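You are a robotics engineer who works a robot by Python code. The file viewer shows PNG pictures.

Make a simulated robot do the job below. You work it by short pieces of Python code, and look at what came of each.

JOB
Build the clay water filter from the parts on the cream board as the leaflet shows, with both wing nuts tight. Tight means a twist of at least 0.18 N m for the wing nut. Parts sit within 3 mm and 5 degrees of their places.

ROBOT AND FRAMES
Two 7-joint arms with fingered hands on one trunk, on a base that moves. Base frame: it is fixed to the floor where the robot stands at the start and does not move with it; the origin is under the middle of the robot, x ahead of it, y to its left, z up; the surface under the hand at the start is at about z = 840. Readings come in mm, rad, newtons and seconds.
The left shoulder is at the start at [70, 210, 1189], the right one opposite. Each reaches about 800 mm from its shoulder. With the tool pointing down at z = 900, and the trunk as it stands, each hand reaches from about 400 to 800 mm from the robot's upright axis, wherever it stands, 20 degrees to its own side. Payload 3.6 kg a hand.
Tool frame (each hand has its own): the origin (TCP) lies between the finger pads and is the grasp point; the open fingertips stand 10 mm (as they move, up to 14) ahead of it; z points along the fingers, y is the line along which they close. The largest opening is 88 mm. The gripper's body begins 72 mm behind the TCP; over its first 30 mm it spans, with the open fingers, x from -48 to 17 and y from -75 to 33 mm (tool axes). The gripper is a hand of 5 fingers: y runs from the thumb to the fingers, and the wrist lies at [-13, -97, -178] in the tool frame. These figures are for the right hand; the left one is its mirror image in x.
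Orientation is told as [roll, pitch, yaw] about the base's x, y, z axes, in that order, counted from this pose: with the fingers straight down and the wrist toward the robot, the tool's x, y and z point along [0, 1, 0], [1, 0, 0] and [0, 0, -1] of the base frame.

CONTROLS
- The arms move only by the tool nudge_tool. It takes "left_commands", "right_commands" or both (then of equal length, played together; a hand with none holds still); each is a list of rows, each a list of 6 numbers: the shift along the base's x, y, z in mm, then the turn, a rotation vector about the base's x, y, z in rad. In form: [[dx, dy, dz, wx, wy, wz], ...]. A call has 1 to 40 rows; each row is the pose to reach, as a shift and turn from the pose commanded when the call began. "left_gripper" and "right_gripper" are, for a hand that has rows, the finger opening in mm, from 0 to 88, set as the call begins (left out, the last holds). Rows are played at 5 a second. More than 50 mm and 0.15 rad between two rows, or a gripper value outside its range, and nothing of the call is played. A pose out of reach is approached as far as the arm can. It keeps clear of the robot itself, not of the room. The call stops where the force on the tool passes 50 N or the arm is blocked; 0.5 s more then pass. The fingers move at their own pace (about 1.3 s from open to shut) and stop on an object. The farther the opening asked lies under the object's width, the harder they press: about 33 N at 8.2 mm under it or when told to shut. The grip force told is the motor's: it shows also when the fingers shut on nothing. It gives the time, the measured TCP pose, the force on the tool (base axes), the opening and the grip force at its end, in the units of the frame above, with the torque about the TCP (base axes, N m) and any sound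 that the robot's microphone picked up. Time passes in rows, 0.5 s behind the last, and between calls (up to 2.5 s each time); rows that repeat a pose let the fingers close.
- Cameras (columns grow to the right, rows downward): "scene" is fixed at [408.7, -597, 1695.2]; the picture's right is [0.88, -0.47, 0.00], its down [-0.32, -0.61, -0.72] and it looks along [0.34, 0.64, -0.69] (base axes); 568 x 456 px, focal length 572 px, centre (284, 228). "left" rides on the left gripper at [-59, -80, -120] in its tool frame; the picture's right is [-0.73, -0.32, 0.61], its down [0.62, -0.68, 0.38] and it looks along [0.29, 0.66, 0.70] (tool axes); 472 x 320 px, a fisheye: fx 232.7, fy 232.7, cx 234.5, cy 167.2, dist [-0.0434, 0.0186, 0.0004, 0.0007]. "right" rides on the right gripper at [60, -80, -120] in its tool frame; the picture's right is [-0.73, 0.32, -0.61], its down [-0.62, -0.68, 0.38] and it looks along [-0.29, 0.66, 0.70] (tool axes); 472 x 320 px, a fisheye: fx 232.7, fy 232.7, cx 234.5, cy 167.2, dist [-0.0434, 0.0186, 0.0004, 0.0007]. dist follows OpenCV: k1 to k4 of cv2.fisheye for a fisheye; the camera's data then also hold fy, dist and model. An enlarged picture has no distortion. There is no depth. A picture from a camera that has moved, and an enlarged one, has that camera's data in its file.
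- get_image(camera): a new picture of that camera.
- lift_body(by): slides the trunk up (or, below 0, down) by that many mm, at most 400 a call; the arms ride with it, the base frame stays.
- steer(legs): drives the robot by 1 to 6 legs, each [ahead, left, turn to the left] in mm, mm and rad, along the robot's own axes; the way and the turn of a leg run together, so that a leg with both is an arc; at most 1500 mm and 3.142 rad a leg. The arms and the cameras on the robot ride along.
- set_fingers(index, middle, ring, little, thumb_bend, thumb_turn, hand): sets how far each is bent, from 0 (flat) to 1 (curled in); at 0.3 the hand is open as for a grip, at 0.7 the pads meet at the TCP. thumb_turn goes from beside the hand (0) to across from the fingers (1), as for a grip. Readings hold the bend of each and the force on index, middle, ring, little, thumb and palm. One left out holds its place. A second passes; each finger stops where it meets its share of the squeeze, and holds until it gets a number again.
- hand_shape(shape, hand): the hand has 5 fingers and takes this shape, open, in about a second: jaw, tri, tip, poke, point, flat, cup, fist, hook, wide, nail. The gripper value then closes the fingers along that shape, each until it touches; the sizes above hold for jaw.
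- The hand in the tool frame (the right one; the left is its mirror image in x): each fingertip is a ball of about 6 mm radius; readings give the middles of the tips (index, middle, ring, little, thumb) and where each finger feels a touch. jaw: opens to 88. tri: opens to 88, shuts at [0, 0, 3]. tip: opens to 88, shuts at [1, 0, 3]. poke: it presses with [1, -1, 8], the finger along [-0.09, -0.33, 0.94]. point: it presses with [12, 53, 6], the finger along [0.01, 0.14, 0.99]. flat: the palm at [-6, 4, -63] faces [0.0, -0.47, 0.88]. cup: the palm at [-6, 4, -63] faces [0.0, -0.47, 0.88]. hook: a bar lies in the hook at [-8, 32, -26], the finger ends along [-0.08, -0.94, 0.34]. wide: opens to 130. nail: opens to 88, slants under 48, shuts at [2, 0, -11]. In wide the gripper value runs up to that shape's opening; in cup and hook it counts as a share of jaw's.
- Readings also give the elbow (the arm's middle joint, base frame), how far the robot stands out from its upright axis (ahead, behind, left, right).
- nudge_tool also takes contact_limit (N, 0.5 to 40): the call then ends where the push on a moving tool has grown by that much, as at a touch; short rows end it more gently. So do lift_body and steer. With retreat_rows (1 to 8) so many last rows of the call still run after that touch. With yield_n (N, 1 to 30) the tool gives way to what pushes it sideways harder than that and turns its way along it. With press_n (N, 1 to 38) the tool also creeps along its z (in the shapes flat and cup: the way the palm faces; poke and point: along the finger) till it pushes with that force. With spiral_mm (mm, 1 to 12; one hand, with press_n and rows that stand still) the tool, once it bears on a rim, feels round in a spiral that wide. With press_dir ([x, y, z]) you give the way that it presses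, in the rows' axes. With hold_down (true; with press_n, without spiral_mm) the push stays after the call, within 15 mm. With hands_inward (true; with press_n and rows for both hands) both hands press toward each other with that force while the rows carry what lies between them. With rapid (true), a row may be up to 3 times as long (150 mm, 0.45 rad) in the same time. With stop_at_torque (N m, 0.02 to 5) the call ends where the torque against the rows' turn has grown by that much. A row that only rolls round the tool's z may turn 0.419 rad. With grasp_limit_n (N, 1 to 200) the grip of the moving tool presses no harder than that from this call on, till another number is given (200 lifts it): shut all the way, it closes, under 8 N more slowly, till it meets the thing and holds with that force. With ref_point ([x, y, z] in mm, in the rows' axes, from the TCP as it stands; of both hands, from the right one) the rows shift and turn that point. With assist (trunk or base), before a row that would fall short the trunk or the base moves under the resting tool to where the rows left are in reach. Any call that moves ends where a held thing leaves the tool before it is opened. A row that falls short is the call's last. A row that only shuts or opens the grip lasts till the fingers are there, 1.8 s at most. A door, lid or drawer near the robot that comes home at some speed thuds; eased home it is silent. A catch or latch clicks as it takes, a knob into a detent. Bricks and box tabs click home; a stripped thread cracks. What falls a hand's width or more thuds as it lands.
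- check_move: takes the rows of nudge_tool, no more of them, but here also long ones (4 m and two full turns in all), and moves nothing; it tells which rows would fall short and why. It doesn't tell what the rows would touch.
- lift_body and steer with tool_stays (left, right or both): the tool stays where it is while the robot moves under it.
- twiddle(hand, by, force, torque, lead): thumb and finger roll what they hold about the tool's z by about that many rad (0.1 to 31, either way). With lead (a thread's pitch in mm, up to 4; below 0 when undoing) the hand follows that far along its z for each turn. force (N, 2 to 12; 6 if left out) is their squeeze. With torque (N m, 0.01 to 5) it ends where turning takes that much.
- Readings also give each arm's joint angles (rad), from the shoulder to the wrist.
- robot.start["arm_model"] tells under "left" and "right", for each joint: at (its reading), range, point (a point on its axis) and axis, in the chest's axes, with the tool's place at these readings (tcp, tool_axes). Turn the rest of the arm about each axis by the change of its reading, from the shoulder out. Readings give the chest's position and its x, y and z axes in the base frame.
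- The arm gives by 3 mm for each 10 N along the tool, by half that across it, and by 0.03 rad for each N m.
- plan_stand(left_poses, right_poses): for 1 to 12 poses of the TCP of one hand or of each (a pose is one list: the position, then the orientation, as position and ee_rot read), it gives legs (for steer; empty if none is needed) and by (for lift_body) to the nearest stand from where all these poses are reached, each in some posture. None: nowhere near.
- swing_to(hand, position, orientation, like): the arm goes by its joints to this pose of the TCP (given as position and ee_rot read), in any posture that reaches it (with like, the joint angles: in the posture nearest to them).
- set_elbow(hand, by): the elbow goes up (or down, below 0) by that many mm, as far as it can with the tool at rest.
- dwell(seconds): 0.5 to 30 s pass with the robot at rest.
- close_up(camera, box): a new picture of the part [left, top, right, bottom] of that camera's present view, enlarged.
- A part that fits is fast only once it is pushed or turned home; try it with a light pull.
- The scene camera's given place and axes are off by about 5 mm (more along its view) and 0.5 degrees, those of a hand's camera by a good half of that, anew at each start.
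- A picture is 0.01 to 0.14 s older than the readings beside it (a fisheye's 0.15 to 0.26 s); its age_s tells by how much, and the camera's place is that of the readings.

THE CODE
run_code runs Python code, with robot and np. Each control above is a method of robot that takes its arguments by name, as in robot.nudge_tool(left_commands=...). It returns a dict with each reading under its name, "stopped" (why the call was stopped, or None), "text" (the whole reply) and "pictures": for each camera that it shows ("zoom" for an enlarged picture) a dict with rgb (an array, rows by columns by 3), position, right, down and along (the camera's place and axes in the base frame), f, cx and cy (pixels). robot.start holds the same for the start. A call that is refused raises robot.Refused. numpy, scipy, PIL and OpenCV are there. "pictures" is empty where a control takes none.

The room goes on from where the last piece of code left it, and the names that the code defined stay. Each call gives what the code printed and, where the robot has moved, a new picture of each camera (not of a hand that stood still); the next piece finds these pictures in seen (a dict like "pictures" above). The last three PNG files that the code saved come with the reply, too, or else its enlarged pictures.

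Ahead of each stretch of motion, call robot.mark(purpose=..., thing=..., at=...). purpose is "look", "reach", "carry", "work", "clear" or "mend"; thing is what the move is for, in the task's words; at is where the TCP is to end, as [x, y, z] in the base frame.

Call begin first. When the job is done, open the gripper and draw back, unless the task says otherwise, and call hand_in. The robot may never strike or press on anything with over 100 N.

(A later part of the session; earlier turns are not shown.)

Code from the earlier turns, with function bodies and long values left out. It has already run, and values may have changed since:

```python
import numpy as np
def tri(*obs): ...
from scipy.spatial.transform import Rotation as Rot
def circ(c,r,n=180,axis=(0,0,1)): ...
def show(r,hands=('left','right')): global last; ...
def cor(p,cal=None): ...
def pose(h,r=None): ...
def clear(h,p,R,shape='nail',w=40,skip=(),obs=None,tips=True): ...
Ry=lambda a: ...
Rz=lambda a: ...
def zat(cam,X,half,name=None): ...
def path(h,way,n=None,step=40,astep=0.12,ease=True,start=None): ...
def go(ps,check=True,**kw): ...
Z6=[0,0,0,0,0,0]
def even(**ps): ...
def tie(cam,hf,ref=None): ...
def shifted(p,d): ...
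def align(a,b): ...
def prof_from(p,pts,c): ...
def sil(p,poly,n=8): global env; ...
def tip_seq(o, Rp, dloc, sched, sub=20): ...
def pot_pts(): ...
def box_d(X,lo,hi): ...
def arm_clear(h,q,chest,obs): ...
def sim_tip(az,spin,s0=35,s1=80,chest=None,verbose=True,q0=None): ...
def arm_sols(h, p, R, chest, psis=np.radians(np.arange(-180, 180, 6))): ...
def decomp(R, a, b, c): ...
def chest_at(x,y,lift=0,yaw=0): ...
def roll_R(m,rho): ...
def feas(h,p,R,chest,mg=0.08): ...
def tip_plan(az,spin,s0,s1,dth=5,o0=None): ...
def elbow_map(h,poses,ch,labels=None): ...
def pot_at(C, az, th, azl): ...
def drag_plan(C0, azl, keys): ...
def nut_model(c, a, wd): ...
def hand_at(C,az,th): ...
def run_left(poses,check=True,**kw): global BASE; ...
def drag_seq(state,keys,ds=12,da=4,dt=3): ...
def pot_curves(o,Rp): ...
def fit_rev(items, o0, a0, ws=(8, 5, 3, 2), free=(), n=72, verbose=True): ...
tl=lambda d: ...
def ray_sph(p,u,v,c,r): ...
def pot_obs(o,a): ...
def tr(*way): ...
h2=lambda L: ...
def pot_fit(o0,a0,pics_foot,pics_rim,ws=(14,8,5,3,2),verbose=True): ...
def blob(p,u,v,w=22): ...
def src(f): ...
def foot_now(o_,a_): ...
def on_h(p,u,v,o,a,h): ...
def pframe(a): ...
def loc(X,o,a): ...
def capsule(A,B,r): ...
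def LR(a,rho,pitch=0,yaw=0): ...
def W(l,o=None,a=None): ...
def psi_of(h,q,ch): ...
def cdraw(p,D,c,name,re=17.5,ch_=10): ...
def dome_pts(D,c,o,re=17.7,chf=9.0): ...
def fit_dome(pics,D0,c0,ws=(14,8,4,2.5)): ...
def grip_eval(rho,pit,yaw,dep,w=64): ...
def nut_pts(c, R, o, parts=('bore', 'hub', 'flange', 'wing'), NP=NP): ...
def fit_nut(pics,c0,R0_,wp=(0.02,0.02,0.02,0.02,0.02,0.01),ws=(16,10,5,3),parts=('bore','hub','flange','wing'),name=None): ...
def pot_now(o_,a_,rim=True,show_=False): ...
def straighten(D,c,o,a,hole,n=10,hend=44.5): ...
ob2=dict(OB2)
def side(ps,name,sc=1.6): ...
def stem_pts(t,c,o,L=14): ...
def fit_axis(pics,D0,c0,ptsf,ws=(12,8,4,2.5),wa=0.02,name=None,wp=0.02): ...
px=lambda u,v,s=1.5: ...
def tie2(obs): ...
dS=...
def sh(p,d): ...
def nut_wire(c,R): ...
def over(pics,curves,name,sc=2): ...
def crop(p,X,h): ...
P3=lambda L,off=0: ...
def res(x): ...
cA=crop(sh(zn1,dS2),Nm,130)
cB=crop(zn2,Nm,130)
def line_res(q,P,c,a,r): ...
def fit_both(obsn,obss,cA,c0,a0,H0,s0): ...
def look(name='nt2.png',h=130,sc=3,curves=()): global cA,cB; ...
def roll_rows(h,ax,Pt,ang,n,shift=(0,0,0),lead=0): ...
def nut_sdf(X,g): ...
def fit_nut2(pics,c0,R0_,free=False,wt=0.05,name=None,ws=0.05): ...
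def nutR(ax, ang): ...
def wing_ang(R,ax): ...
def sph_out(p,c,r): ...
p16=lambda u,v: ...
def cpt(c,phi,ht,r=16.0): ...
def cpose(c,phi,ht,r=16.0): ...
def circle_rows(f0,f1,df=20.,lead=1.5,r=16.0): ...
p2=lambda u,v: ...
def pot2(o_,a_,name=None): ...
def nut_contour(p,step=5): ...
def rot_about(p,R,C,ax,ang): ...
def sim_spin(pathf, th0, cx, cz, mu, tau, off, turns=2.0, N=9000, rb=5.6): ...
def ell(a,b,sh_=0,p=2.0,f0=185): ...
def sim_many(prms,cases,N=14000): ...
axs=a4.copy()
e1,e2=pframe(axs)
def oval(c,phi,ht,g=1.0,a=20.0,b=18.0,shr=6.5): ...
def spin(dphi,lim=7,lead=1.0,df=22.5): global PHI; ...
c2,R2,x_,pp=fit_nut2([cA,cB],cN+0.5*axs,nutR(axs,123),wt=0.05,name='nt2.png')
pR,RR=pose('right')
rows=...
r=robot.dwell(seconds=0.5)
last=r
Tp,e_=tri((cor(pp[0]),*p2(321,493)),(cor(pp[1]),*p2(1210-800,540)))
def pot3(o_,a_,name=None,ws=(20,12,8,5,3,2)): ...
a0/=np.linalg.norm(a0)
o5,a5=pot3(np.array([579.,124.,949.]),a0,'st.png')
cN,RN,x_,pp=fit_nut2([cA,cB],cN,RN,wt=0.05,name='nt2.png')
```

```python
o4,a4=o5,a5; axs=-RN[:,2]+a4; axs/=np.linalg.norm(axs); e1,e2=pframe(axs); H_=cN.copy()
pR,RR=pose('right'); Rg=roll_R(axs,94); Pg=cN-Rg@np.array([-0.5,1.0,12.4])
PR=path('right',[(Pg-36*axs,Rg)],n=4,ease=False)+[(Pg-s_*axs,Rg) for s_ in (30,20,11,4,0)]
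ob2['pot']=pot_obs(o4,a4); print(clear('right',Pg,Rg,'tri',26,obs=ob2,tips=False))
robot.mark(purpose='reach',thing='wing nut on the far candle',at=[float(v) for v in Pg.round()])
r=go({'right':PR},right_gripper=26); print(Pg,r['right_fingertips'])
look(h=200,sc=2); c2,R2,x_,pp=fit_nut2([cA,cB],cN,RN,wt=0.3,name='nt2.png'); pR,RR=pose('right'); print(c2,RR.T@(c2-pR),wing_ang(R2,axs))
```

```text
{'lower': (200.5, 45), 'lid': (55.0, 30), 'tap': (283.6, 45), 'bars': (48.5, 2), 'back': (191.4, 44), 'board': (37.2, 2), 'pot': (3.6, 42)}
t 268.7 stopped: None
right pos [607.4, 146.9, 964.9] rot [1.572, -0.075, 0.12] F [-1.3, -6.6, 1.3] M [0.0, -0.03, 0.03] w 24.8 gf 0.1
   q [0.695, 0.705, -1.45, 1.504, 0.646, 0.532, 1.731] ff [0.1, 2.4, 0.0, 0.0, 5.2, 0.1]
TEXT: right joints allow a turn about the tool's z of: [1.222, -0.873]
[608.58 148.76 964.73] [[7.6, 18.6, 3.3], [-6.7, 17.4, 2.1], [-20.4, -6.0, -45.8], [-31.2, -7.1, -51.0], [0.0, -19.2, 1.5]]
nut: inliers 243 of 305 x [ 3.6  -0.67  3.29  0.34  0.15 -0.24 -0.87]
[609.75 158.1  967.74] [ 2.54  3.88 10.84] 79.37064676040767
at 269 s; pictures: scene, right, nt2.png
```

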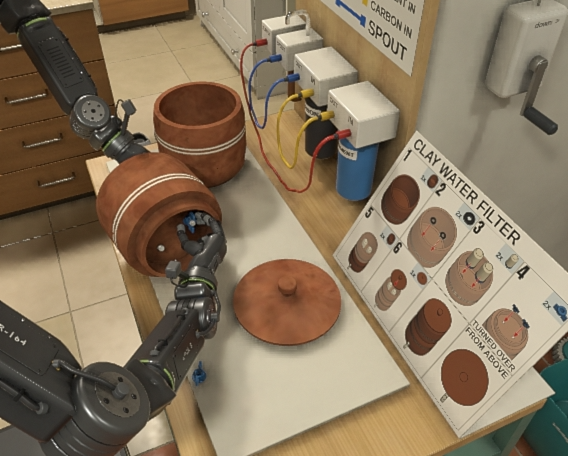

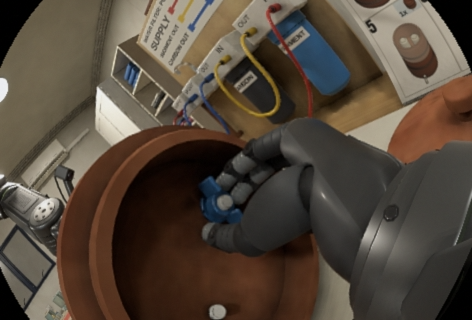

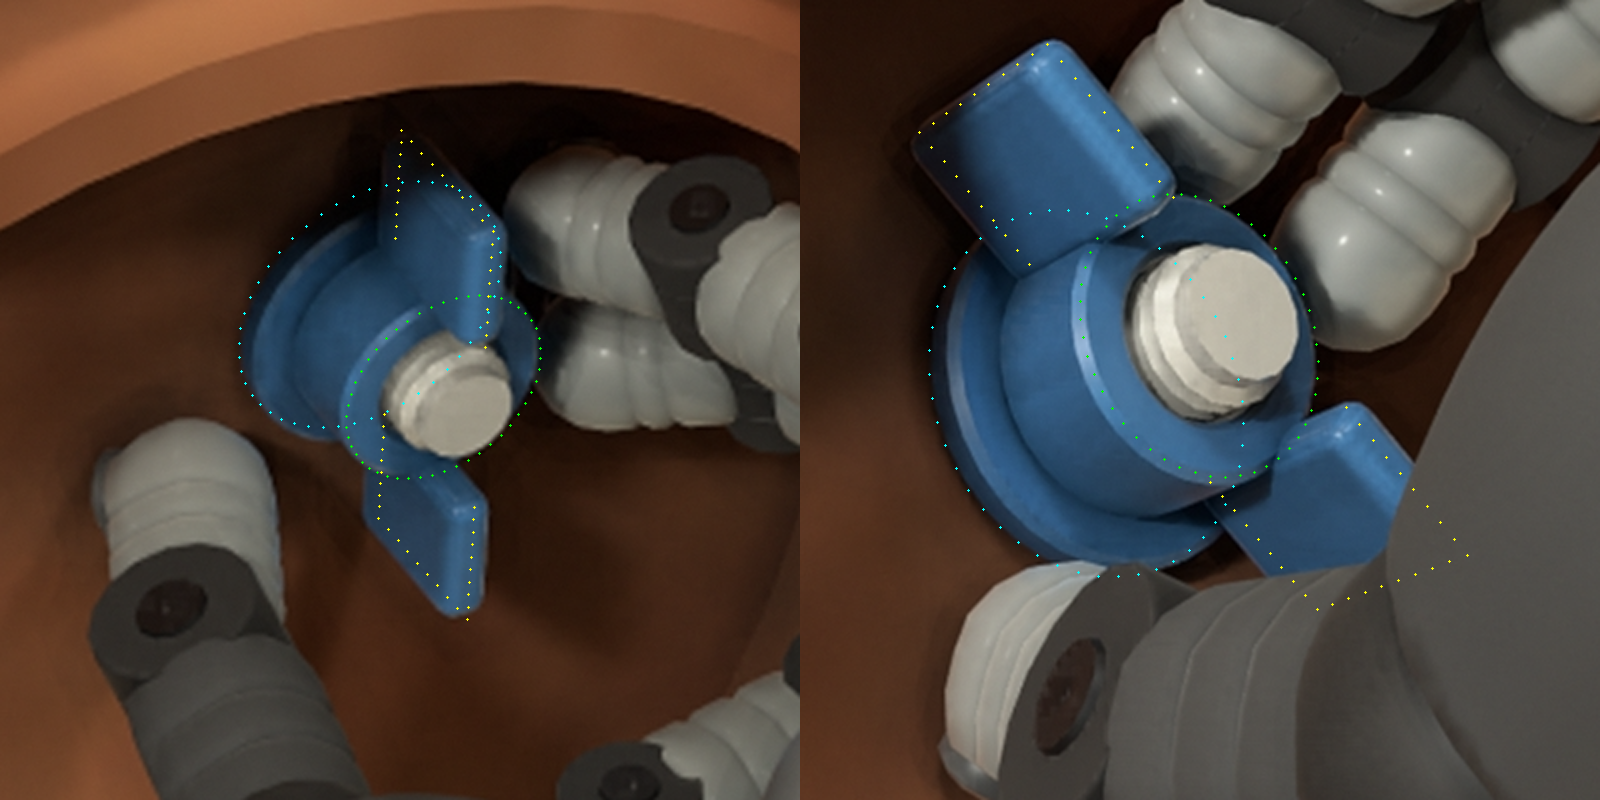

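```python
print(last['left_contact_force'],last['left_moment'],last['left_position'],last['right_touch'])
d=RR@np.array([2.8,2.9,-3.6])
r=robot.nudge_tool(right_commands=[[*map(float,-3.6*RR[:,2]),0,0,0],[*map(float,d),0,0,0]]); show(r)
r=robot.dwell(seconds=0.5); last=r; print(r['left_mean force'],r['right_mean force'],r['right_finger forces'])
look(h=200,sc=2); c2,R2,x_,pp=fit_nut2([cA,cB],c2,R2,wt=0.3,name='nt2.png'); pR,RR=pose('right'); print(c2,RR.T@(c2-pR),wing_ang(R2,axs))
```

```text
[-2.2, 2.0, -1.5] [-0.15, -0.02, -0.15] [601.3, 245.5, 971.4] [None, [-7.4, 42.5, -17.0], None, None, [3.0, -21.2, 9.6]]
t 269.7 stopped: None
left pos [601.1, 245.7, 971.4] rot [-1.169, 0.789, 0.397] F [-2.0, 2.0, -2.1] M [-0.05, 0.03, 0.0] w 35.6 gf 26.4
   q [1.662, 0.827, -2.435, 2.007, 2.806, 0.291, 0.801] ff [11.5, 14.9, 0.0, 0.0, 25.8, 0.0]
right pos [611.1, 146.3, 967.6] rot [1.57, -0.073, 0.12] F [-2.5, -1.5, -2.1] M [0.0, 0.06, -0.01] w 25.1 gf 0.0
   q [0.705, 0.709, -1.454, 1.504, 0.646, 0.531, 1.744] ff [0.0, 2.7, 0.0, 0.0, 1.1, 0.0]
TEXT: right joints allow a turn about the tool's z of: [1.222, -0.873]
[-1.96, 1.75, -1.7] [-2.11, -1.14, -1.98] [0.0, 3.0, 0.1, 0.0, 0.4, 0.0]
nut: inliers 264 of 298 x [ 1.76 -1.86  1.67  0.36 -0.15  0.29 -0.04]
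[612.13 156.77 969.13] [ 1.11  2.38 10.27] 80.17543773312774
at 270 s; pictures: scene, nt2.png
```

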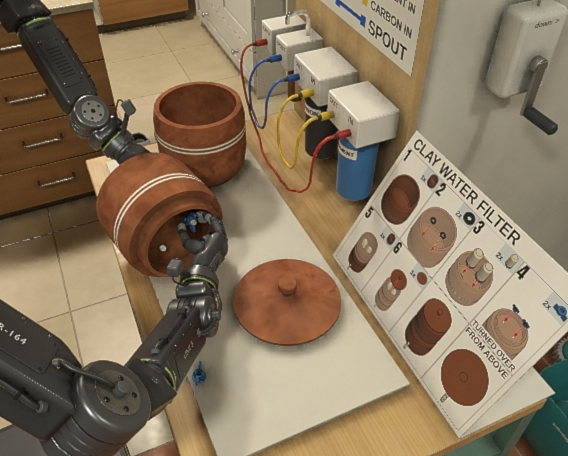

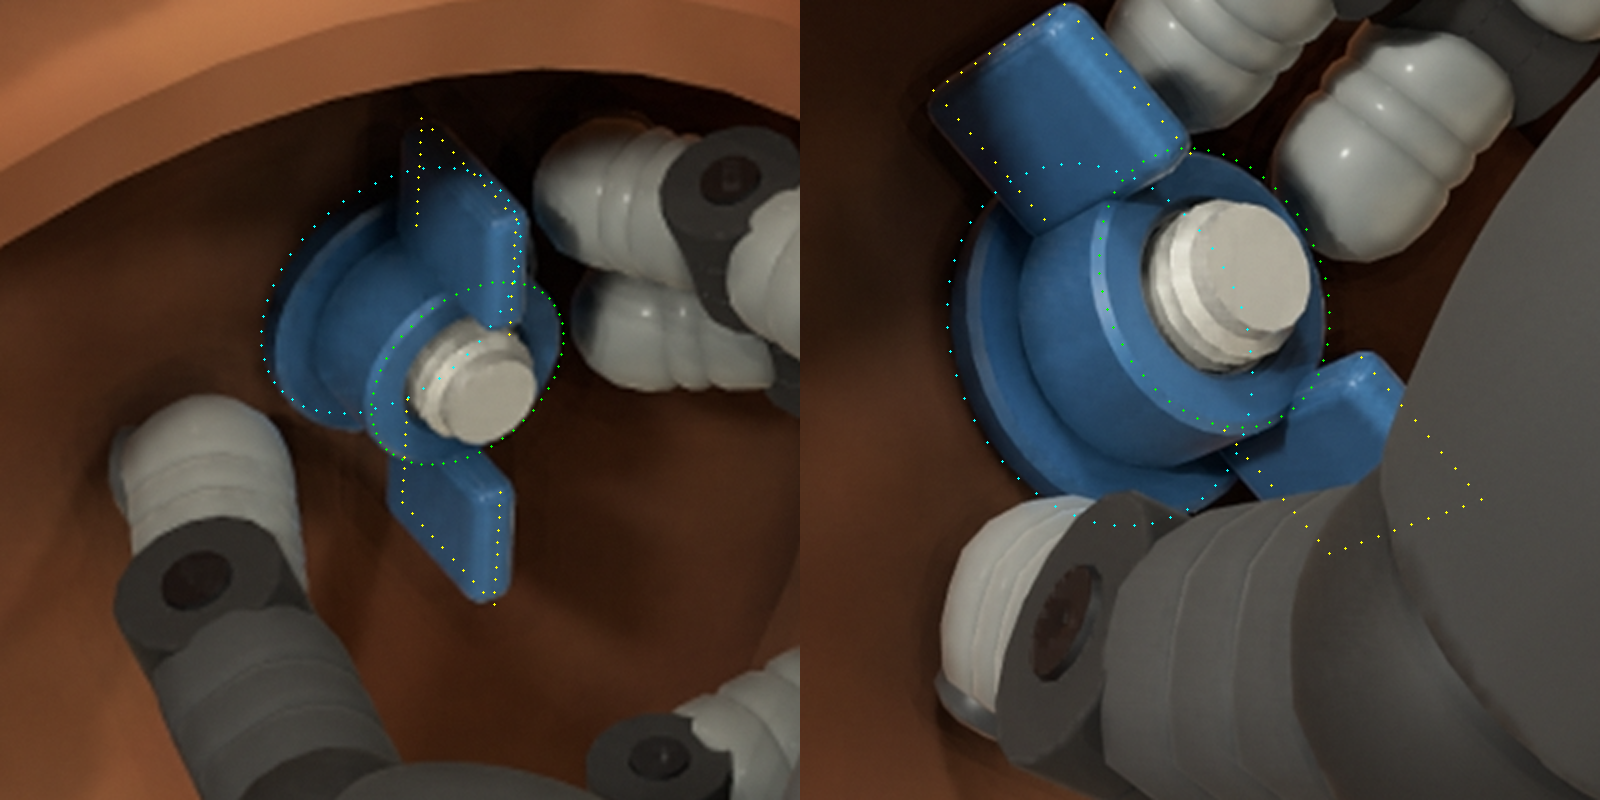

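```python
robot.mark(purpose='work',thing='tighten the wing nut on the far candle',at=[611,146,968])
r=robot.nudge_tool(right_commands=[Z6],right_gripper=0,grasp_limit_n=26); show(r)
r=robot.dwell(seconds=0.6); last=r
def rep(r):
    print('L',r['left_mean force'] if 'left_mean force' in r else r['left_contact_force'],'M',r['left_moment'],'| R',r.get('right_mean force',r['right_contact_force']),'M',r['right_moment'],'ff',r['right_finger forces'],'w',r['right_gripper_width'],'gf',r['right_grasp_force'])
    print('  tips',[r['right_fingertips'][i] for i in (0,1,4)],'touch',r.get('right_touch'))
rep(r)
look(h=200,sc=2)
```

```text
t 271.5 stopped: None
left pos [600.8, 245.1, 971.8] rot [-1.169, 0.785, 0.392] F [-2.1, 0.2, 0.1] M [-0.09, 0.03, -0.14] w 35.6 gf 26.0
   q [1.66, 0.827, -2.433, 2.007, 2.805, 0.29, 0.801] ff [11.1, 15.1, 0.0, 0.0, 27.7, 0.0]
right pos [610.5, 146.4, 968.8] rot [1.569, -0.075, 0.122] F [-0.9, 0.1, 0.1] M [-0.02, 0.03, -0.1] w 9.8 gf 18.8
   q [0.705, 0.709, -1.452, 1.506, 0.646, 0.529, 1.74] ff [8.7, 8.8, 0.1, 0.0, 17.1, 0.1]
TEXT: right joints allow a turn about the tool's z of: [1.222, -0.873]
L [-2.73, 0.96, 0.12] M [-0.11, -0.01, -0.12] | R [-0.68, -0.97, 0.14] M [0.04, -0.08, 0.0] ff [16.7, 9.3, 0.1, 0.1, 22.5, 0.0] w 8.7 gf 26.1
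  tips [[1.7, 9.7, 3.1], [-9.1, 6.8, 2.0], [-0.8, -12.8, 1.9]] touch [[1.5, 7.0, 3.9], [-6.4, 3.4, 3.0], None, None, [0.3, -10.5, 2.2]]
at 272 s; pictures: scene, right, nt2.png
```

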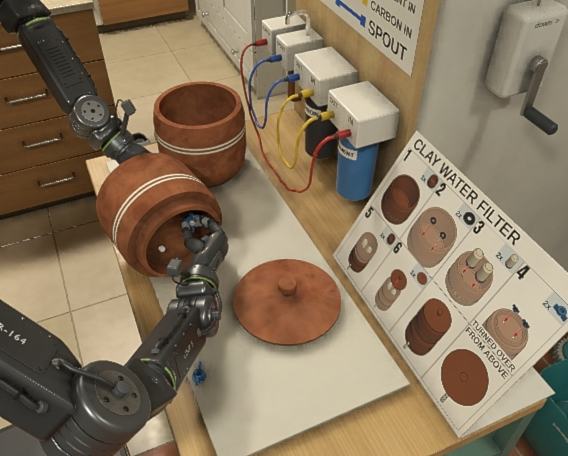

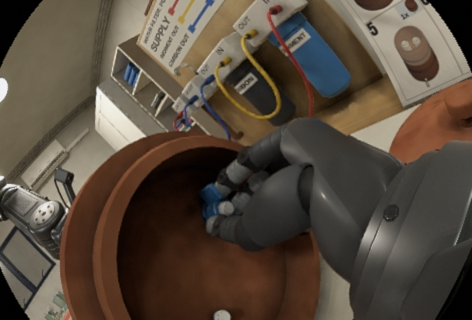

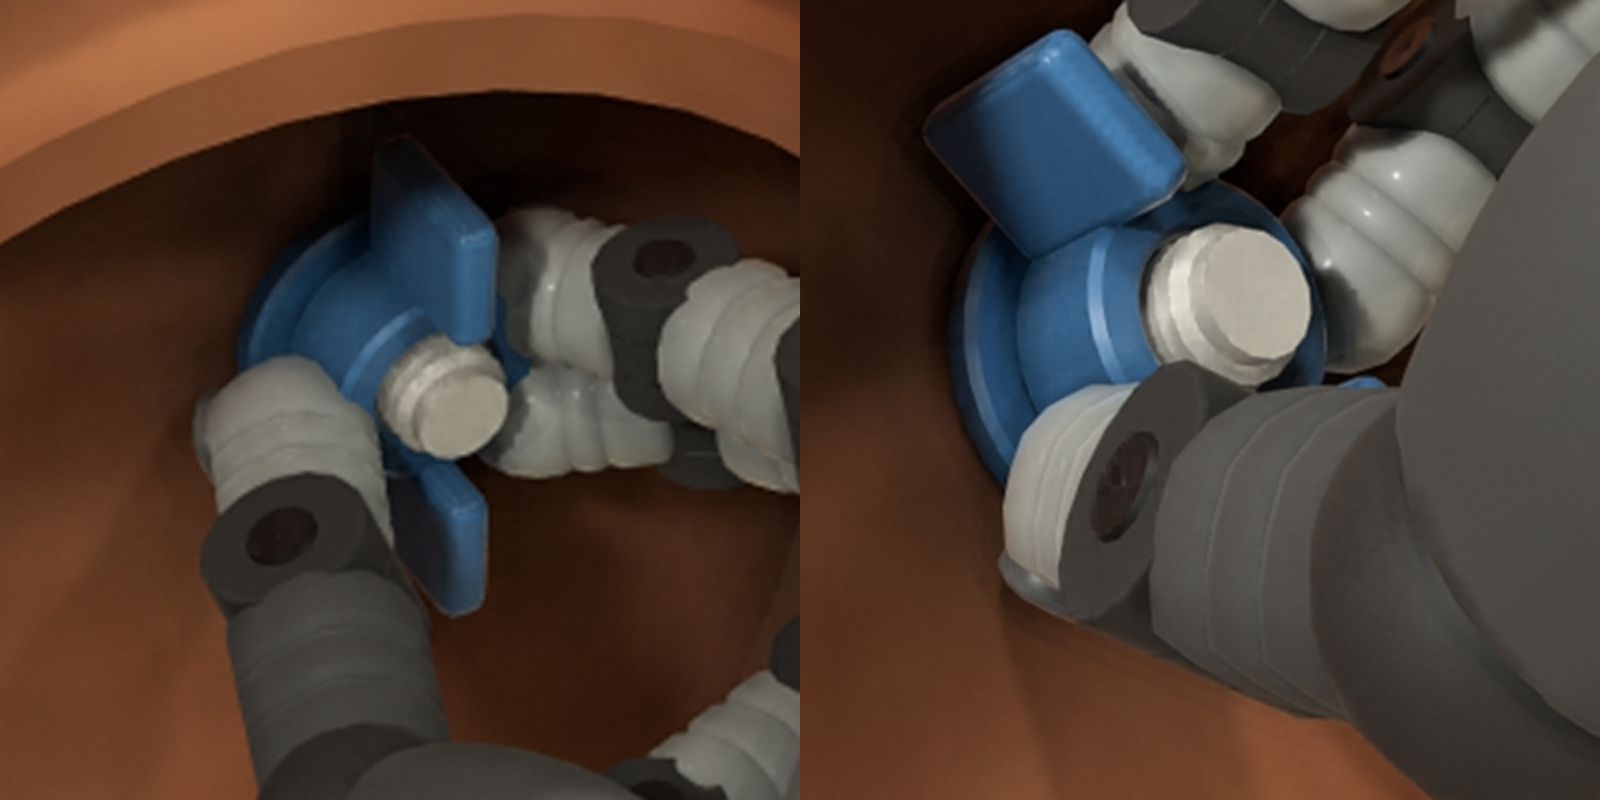

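```python
c=robot.check_move(right_commands=[Z6]); print([k for k in c if 'moment' in k or 'force' in k])
R_ref=pose('right')[1]
def torque(r,Pt=(0.7,-1.7,3)):
    p,R=pose('right',r); F=np.array(r.get('right_mean force',r['right_contact_force'])); M=np.array(r['right_moment'])-np.cross(R@np.array(Pt)/1000,F)
    pl,Rl=pose('left',r); Fl=np.array(r.get('left_mean force',r['left_contact_force'])); Ml=np.array(r['left_moment'])-np.cross((p+R@np.array(Pt)-pl)/1000,Fl)
    return round(float(-M@axs),3),round(float(Ml@axs),3),round(float(np.degrees(Rot.from_matrix(R@R_ref.T).as_rotvec()@axs)),1)
print(torque(last))
rows=roll_rows('right',axs,[0.7,-1.7,0],0.55,10,lead=1.5)
r=robot.nudge_tool(right_commands=rows,stop_at_torque=0.22); show(r); print(torque(r))
r=robot.dwell(seconds=0.5); last=r; rep(r); print(torque(r))
look(h=200,sc=2)
```

```text
[]
(0.084, -0.004, 0.0)
t 274.6 stopped: None
left pos [602.2, 245.6, 972.7] rot [-1.173, 0.784, 0.392] F [-2.1, 1.6, 0.1] M [-0.15, -0.05, -0.13] w 35.6 gf 25.9
   q [1.66, 0.831, -2.433, 2.011, 2.801, 0.291, 0.799] ff [12.1, 13.6, 0.0, 0.1, 26.9, 0.0]
right pos [611.3, 144.5, 964.6] rot [1.567, 0.473, 0.123] F [2.3, -0.8, -3.4] M [-0.13, -0.08, -0.05] w 6.0 gf 25.9
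   q [0.972, 0.787, -1.71, 1.672, 0.777, 0.215, 2.197] ff [21.2, 26.5, 0.0, 0.1, 22.1, 0.0]
TEXT: right joints allow a turn about the tool's z of: [0.524, -1.571]
(0.062, -0.044, 31.5)
L [-2.26, 1.37, 0.25] M [-0.13, -0.02, -0.1] | R [2.93, -0.11, -1.83] M [0.0, -0.17, -0.15] ff [19.0, 10.8, 0.1, 0.0, 27.2, 0.1] w 6.3 gf 25.5
  tips [[6.9, 8.8, 3.7], [-12.1, 7.0, 2.4], [-4.0, -10.1, 0.6]] touch [[5.2, 8.2, 4.9], [-14.3, 3.9, 5.2], None, None, [-2.7, -7.5, 0.4]]
(0.171, -0.01, 31.3)
at 275 s; pictures: scene, right, nt2.png
```

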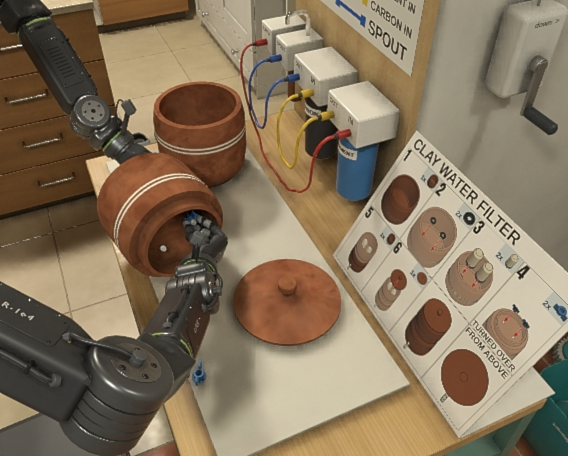

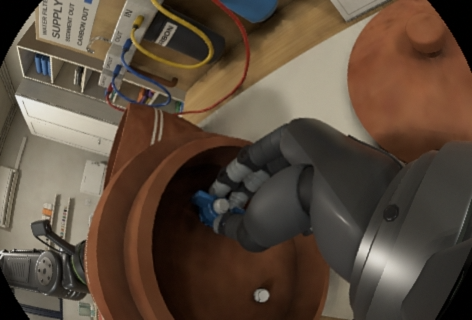

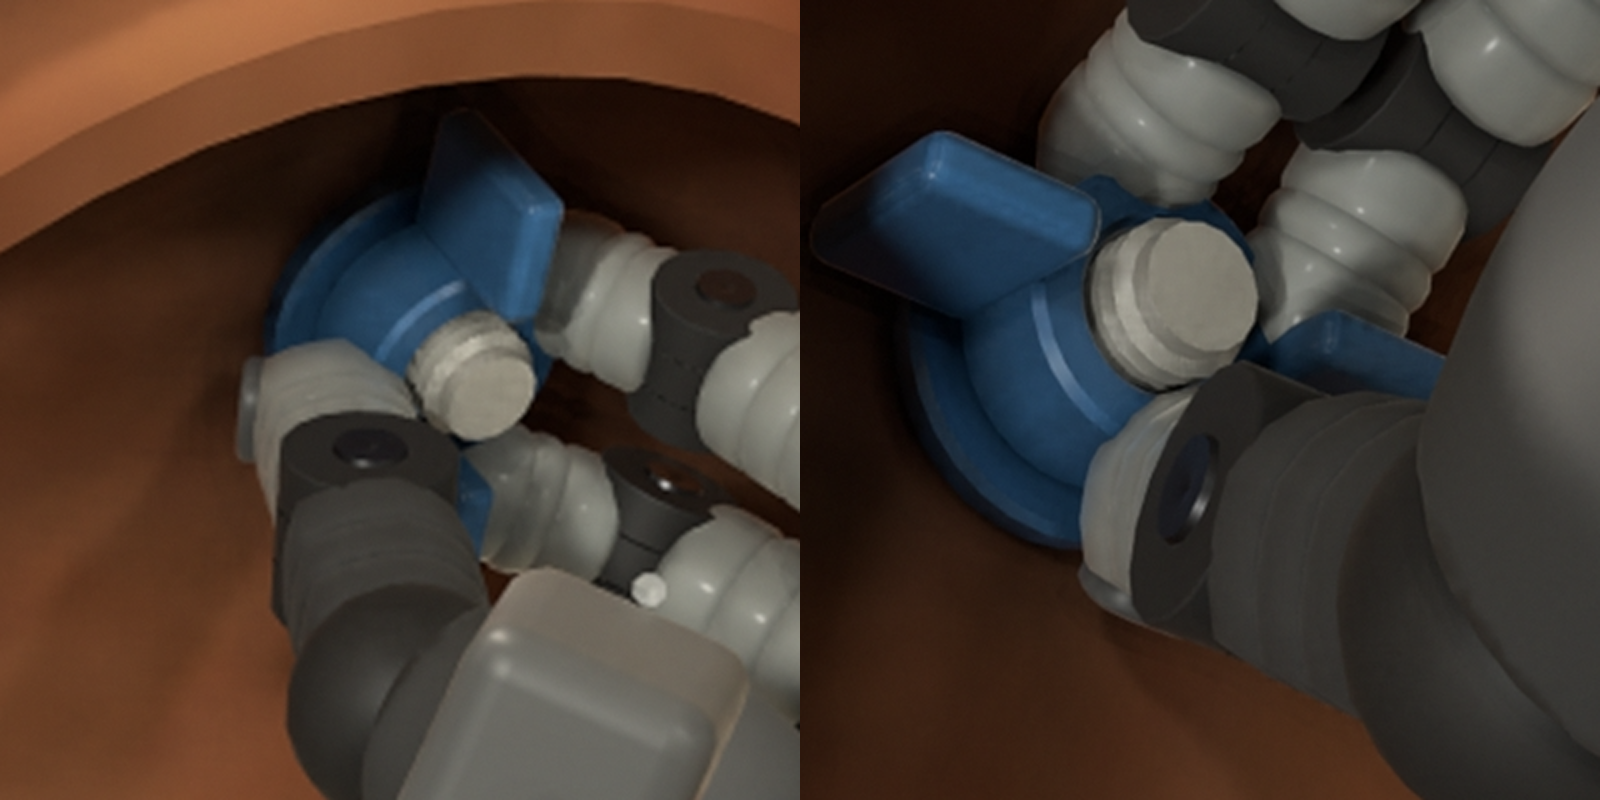

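```python
def sample(n=3):
    global last
    T=[]
    for i in range(n):
        r=robot.dwell(seconds=0.5); last=r; T.append(torque(r))
    rep(r); print(T,np.mean(T,0).round(3)); return np.mean(T,0)
sample(2)
rows=roll_rows('right',axs,[-1.0,-1.0,0],0.26,6,lead=1.5,shift=0.8*e1-0.6*e2)
r=robot.nudge_tool(right_commands=rows,stop_at_torque=0.15); show(r); print(torque(r))
sample(3)
look(h=200,sc=2)
```

```text
L [-0.84, 1.56, 0.8] M [-0.12, -0.04, -0.14] | R [2.71, -0.35, 0.02] M [0.0, -0.13, -0.12] ff [21.7, 7.8, 0.0, 0.0, 26.2, 0.1] w 5.9 gf 25.6
  tips [[7.5, 10.0, 4.3], [-8.8, 5.9, 1.4], [-2.2, -10.2, 1.0]] touch [[7.5, 7.5, 4.3], [-8.6, 3.2, 1.5], None, None, [-0.8, -7.9, 2.3]]
[(0.149, 0.003, 31.5), (0.133, -0.031, 31.5)] [ 0.14 -0.01 31.5 ]
t 278.2 stopped: None
left pos [601.8, 245.9, 972.8] rot [-1.17, 0.786, 0.394] F [-0.6, 1.8, -0.6] M [-0.11, 0.04, -0.08] w 35.6 gf 26.2
   q [1.662, 0.831, -2.435, 2.009, 2.805, 0.29, 0.799] ff [11.5, 14.6, 0.1, 0.1, 26.3, 0.0]
right pos [612.0, 145.4, 966.8] rot [1.571, 0.727, 0.125] F [-0.9, -1.2, 0.3] M [0.01, -0.26, -0.02] w 5.9 gf 25.6
   q [1.229, 0.75, -1.988, 1.689, 0.836, 0.192, 2.499] ff [19.6, 9.7, 0.0, 0.0, 29.2, 0.1]
TEXT: right joints allow a turn about the tool's z of: [0.349, -1.745]
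(0.258, 0.054, 46.1)
L [-1.54, 1.58, 1.23] M [-0.16, 0.04, -0.05] | R [1.1, -1.12, -0.1] M [0.0, -0.19, -0.04] ff [21.0, 8.8, 0.0, 0.0, 28.0, 0.0] w 5.8 gf 25.7
  tips [[7.5, 9.2, 2.7], [-9.0, 7.2, 1.9], [-3.2, -11.4, 1.5]] touch [[6.6, 7.0, 3.9], [-10.9, 3.7, 3.0], None, None, [-1.1, -8.3, 1.4]]
[(0.154, 0.03, 46.1), (0.207, -0.002, 46.2), (0.19, 0.049, 46.2)] [ 0.18  0.03 46.17]
at 280 s; pictures: scene, right, nt2.png
```

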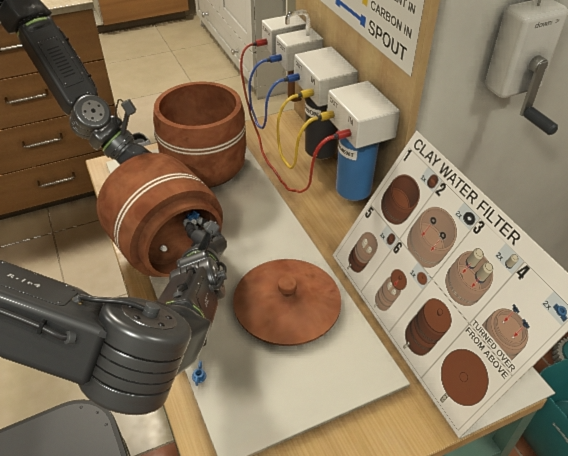

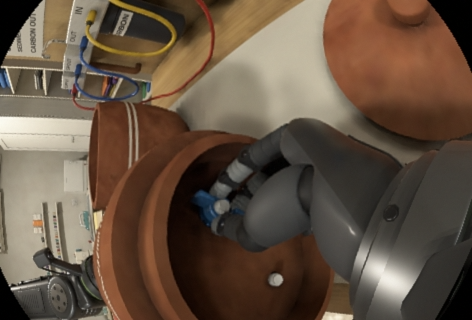

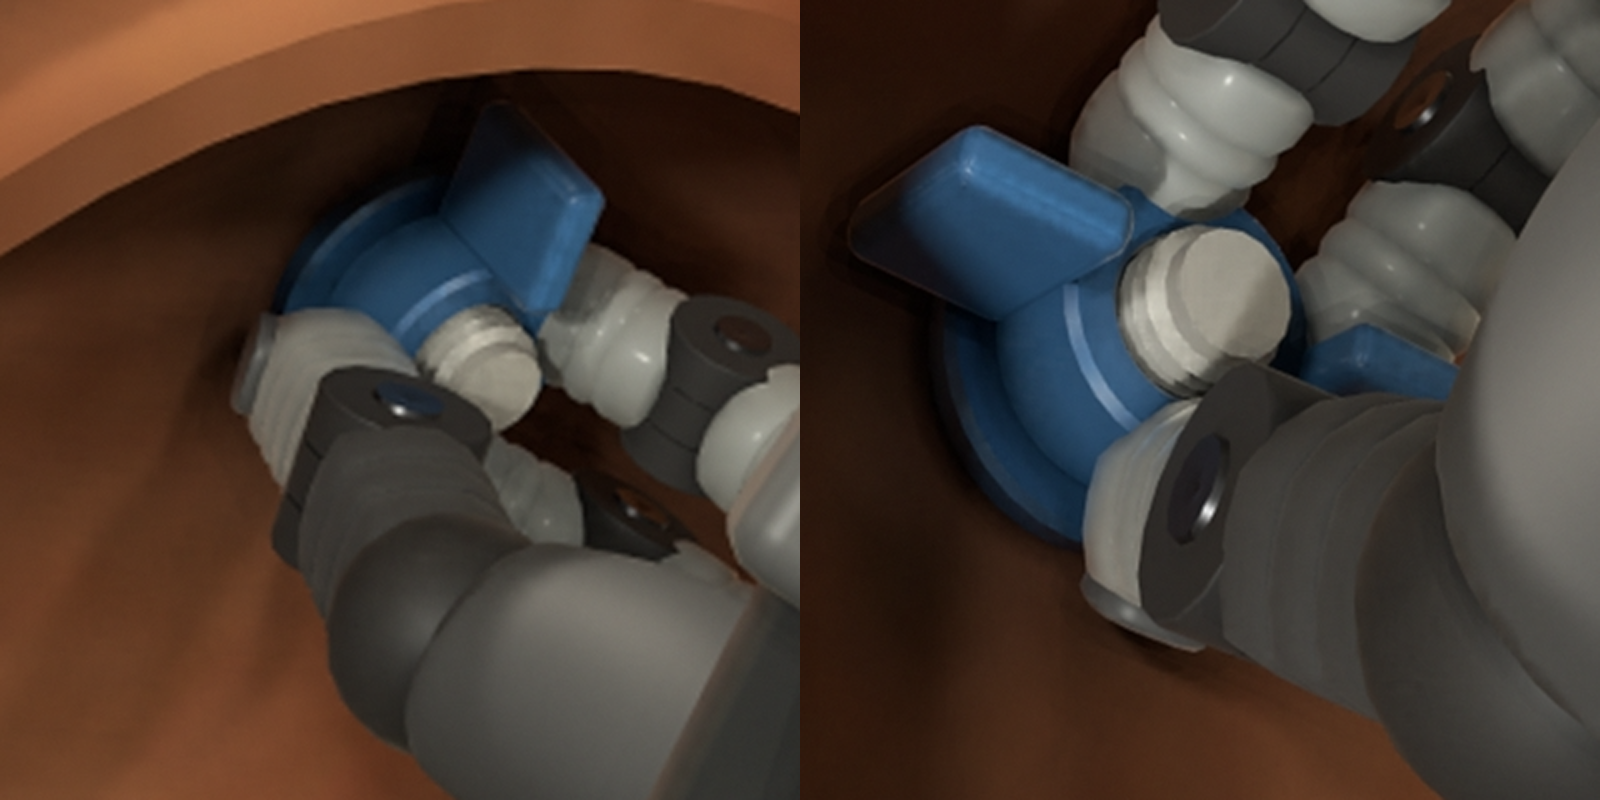

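```python
rows=roll_rows('right',axs,[-1.0,-1.0,0],0.32,7,lead=1.5)
print(robot.check_move(right_commands=rows)['text'].split('\n')[0])
r=robot.nudge_tool(right_commands=rows,stop_at_torque=0.16); show(r); print(torque(r))
sample(4)
look(h=200,sc=2)
```

```text
every row is in reach
t 282.4 stopped: None
left pos [601.1, 245.8, 972.0] rot [-1.171, 0.79, 0.392] F [-1.0, 1.2, 1.2] M [-0.13, 0.15, -0.07] w 35.6 gf 26.1
   q [1.663, 0.829, -2.435, 2.009, 2.808, 0.288, 0.801] ff [12.8, 15.9, 0.0, 0.0, 27.9, 0.1]
right pos [612.2, 146.2, 966.9] rot [1.578, 1.047, 0.128] F [0.1, 0.6, 1.3] M [0.09, -0.24, -0.01] w 5.7 gf 25.8
   q [1.546, 0.588, -2.386, 1.667, 0.88, 0.312, 2.951] ff [20.7, 11.5, 0.0, 0.1, 32.5, 0.1]
TEXT: right joints allow a turn about the tool's z of: [0.0, -2.094]
(0.25, 0.16, 64.4)
L [-1.4, 1.35, 0.91] M [-0.16, 0.17, -0.05] | R [-0.86, -0.13, 0.16] M [0.02, -0.23, -0.02] ff [17.5, 12.4, 0.1, 0.1, 30.7, 0.1] w 5.6 gf 25.7
  tips [[7.7, 8.8, 3.0], [-8.9, 6.7, 2.5], [-4.9, -11.7, 1.3]] touch [[6.0, 6.2, 2.7], [-11.6, 4.1, 1.9], None, None, [-2.7, -9.0, 1.0]]
[(0.23, 0.157, 64.6), (0.22, 0.185, 64.6), (0.25, 0.185, 64.6), (0.229, 0.183, 64.6)] [ 0.23  0.18 64.6 ]
at 284 s; pictures: scene, right, nt2.png
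```

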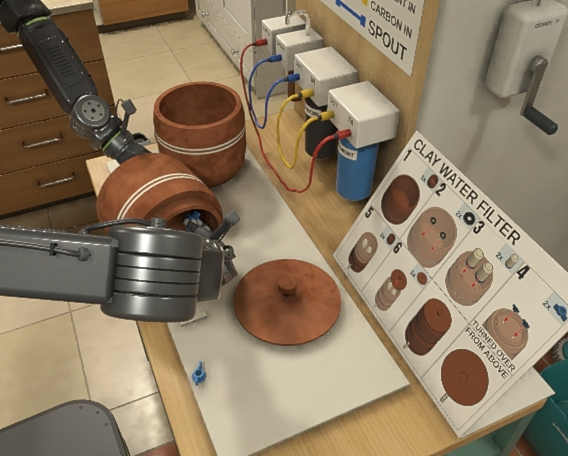

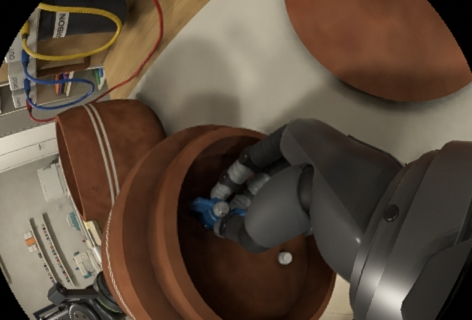

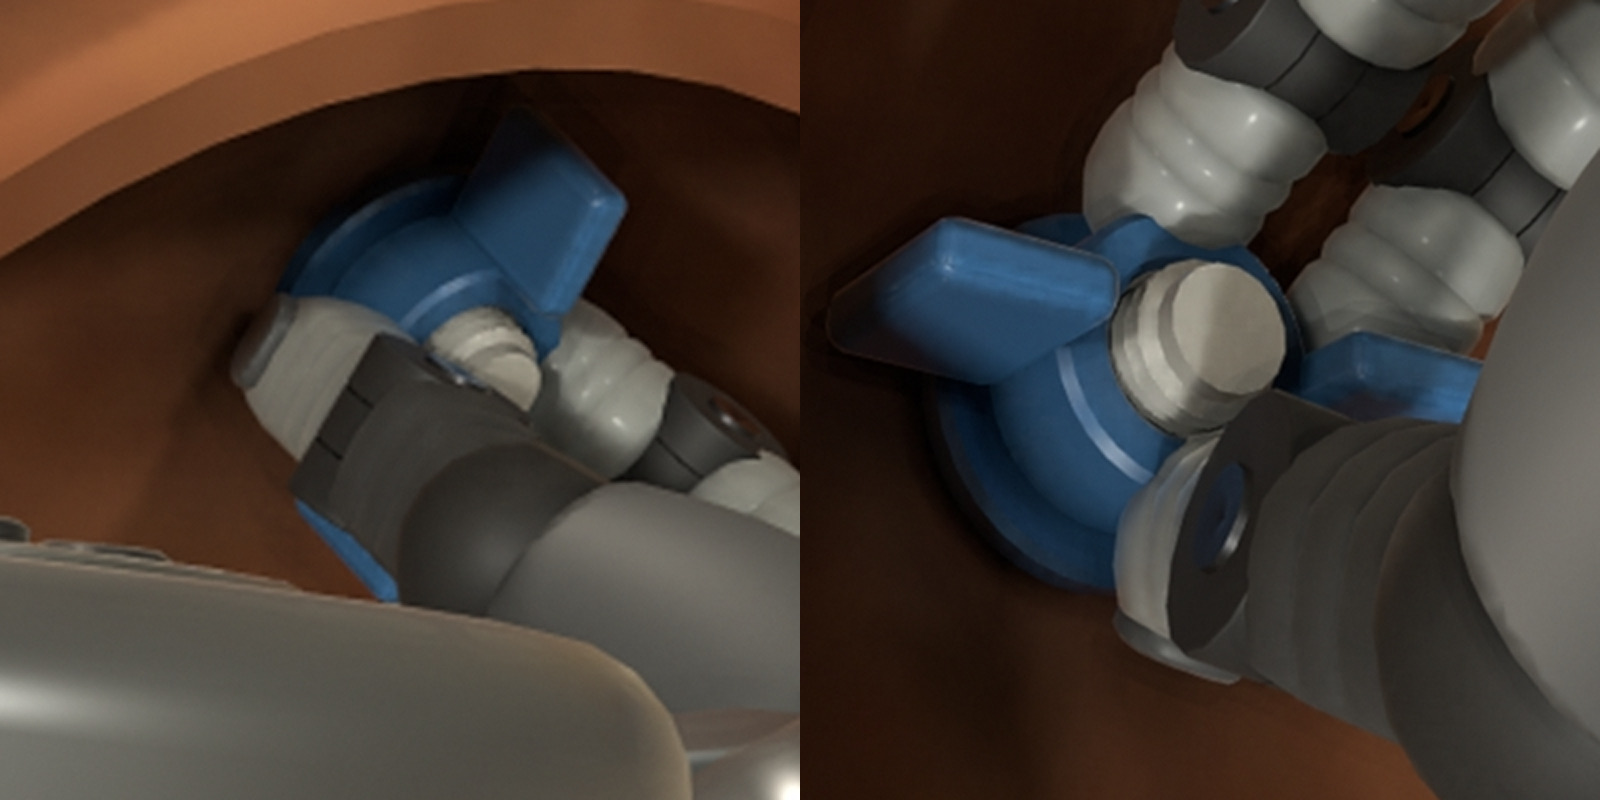

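```python
rows=roll_rows('left',-axs,[2.5,-0.5,2.5],0.14,6)
print(robot.check_move(left_commands=rows)['text'].split('\n')[0])
RL_ref=pose('left')[1]
r=robot.nudge_tool(left_commands=rows,stop_at_torque=0.12); show(r); print(torque(r),np.degrees(Rot.from_matrix(pose('left')[1]@RL_ref.T).as_rotvec()@-axs))
sample(3); print(last['left_fingertips'])
look(h=200,sc=2)
```

```text
every row is in reach
t 285.6 stopped: stopped in row 4 (left hand): the torque grew by the amount asked; the commanded pose is now the measured one
left pos [600.7, 245.9, 972.1] rot [-1.181, 0.763, 0.383] F [0.6, 1.3, -1.2] M [-0.1, 0.18, -0.06] w 35.7 gf 26.1
   q [1.648, 0.84, -2.423, 2.016, 2.782, 0.311, 0.789] ff [12.8, 16.6, 0.1, 0.0, 26.4, 0.0]
right pos [611.9, 146.1, 966.8] rot [1.577, 1.046, 0.125] F [-0.8, -0.1, 0.3] M [0.02, -0.23, -0.01] w 5.3 gf 26.7
   q [1.545, 0.593, -2.381, 1.67, 0.88, 0.307, 2.944] ff [17.9, 12.1, 0.0, 0.0, 30.5, 0.0]
TEXT: left joints allow a turn about the tool's z of: [2.443, -0.175] | stopped in row 4 (left hand): the torque grew by the amount asked; the commanded pose is now the measured one
(0.229, 0.196, 64.3) 1.600028200705869
L [0.55, 0.71, -1.47] M [-0.18, 0.19, -0.01] | R [-1.63, 0.53, 0.07] M [0.0, -0.25, -0.03] ff [18.0, 12.0, 0.0, 0.1, 30.5, 0.1] w 5.3 gf 25.9
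  tips [[7.7, 8.8, 3.0], [-8.9, 6.7, 2.5], [-4.9, -11.7, 1.3]] touch [[5.9, 6.6, 2.9], [-11.5, 5.5, 3.2], None, None, [-3.1, -9.0, 1.7]]
[(0.23, 0.244, 64.3), (0.2, 0.243, 64.3), (0.245, 0.215, 64.3)] [ 0.23  0.23 64.3 ]
[[-7.2, 24.2, 3.0], [7.2, 26.9, 2.5], [21.3, -4.3, -54.6], [31.4, -4.5, -58.1], [-0.8, -30.9, 2.2]]
at 287 s; pictures: scene, nt2.png
```

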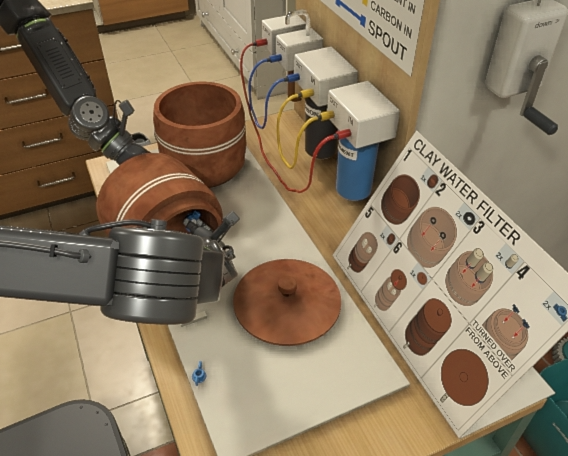

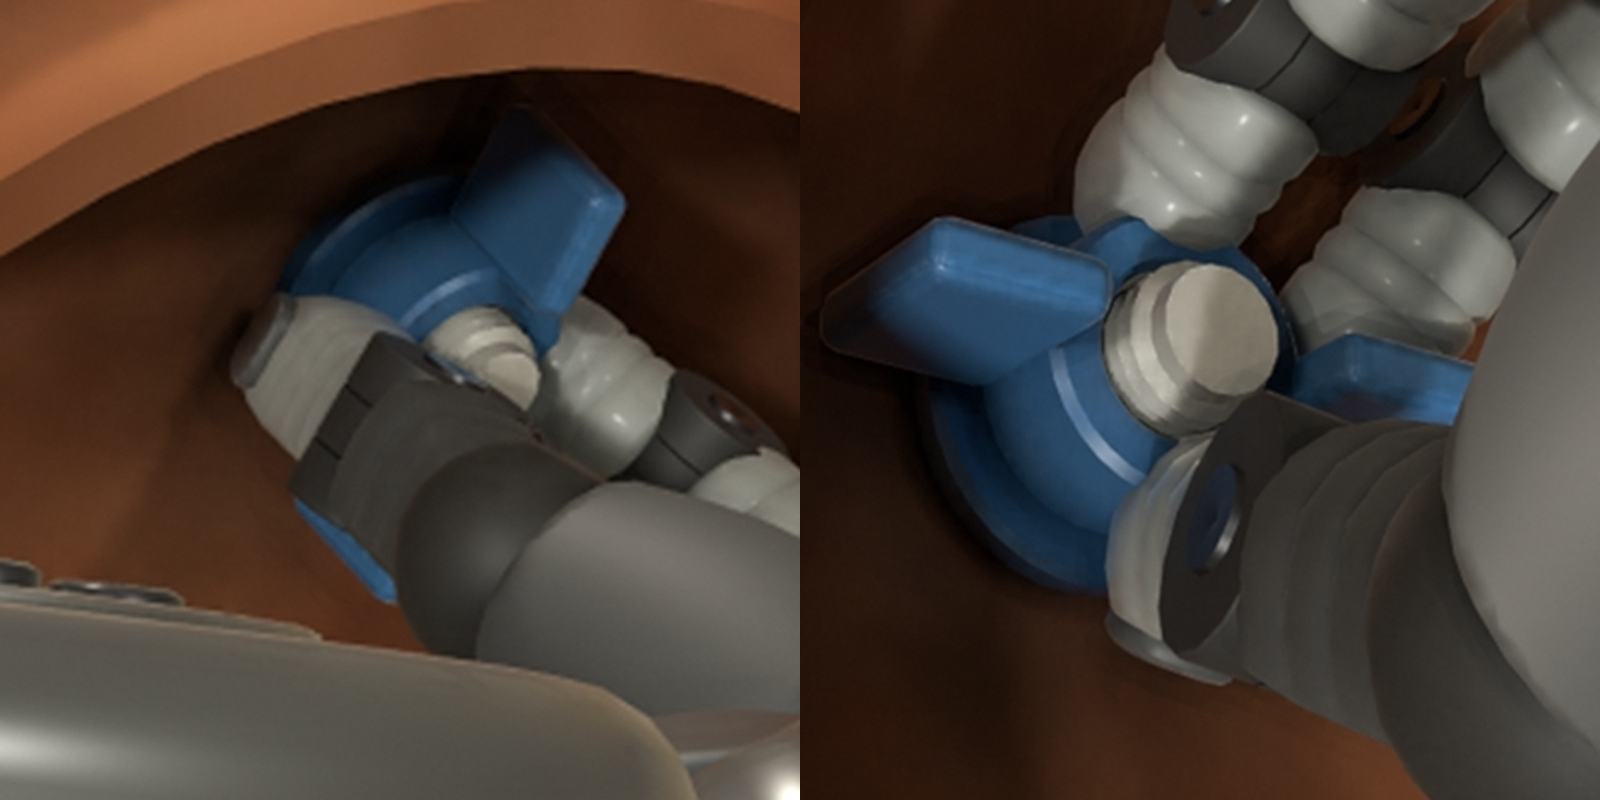

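```python
rows=roll_rows('left',-axs,[2.5,-0.5,2.5],0.11,5)
r=robot.nudge_tool(left_commands=rows,stop_at_torque=0.22); show(r); print(torque(r),np.degrees(Rot.from_matrix(pose('left')[1]@RL_ref.T).as_rotvec()@-axs))
sample(3); print(last['left_fingertips'])
look(h=200,sc=2)
```

```text
t 288.9 stopped: stopped in row 5 (left hand): the torque grew by the amount asked; the commanded pose is now the measured one
left pos [601.1, 246.3, 973.3] rot [-1.217, 0.703, 0.361] F [0.0, 0.7, -1.3] M [-0.18, 0.31, 0.01] w 35.5 gf 26.1
   q [1.597, 0.866, -2.384, 2.025, 2.71, 0.358, 0.775] ff [10.2, 16.4, 0.1, 0.0, 25.9, 0.0]
right pos [610.9, 145.0, 965.1] rot [1.574, 1.043, 0.121] F [-2.0, -0.4, 0.4] M [-0.01, -0.14, -0.02] w 5.3 gf 26.0
   q [1.541, 0.597, -2.377, 1.672, 0.881, 0.304, 2.939] ff [15.4, 12.7, 0.0, 0.0, 27.9, 0.0]
TEXT: left joints allow a turn about the tool's z of: [2.443, -0.349] | stopped in row 5 (left hand): the torque grew by the amount asked; the commanded pose is now the measured one
(0.134, 0.335, 64.2) 5.3087715078983795
L [1.07, 0.27, -0.72] M [-0.14, 0.38, 0.02] | R [-2.31, 0.6, -0.13] M [0.05, -0.16, -0.01] ff [15.3, 12.7, 0.0, 0.0, 28.0, 0.1] w 5.3 gf 26.5
  tips [[5.5, 8.1, 3.2], [-7.9, 7.2, 1.7], [-4.0, -10.6, 1.0]] touch [[6.2, 4.5, 2.2], [-11.0, 4.8, 3.2], None, None, [-1.5, -9.0, 2.2]]
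[(0.197, 0.381, 64.2), (0.145, 0.41, 64.2), (0.161, 0.404, 64.2)] [ 0.17  0.4  64.2 ]
[[-7.8, 23.4, 3.2], [8.0, 26.8, 2.9], [21.3, -4.3, -54.6], [31.4, -4.5, -58.1], [-0.7, -30.5, 2.3]]
at 290 s; pictures: scene, left, nt2.png
```

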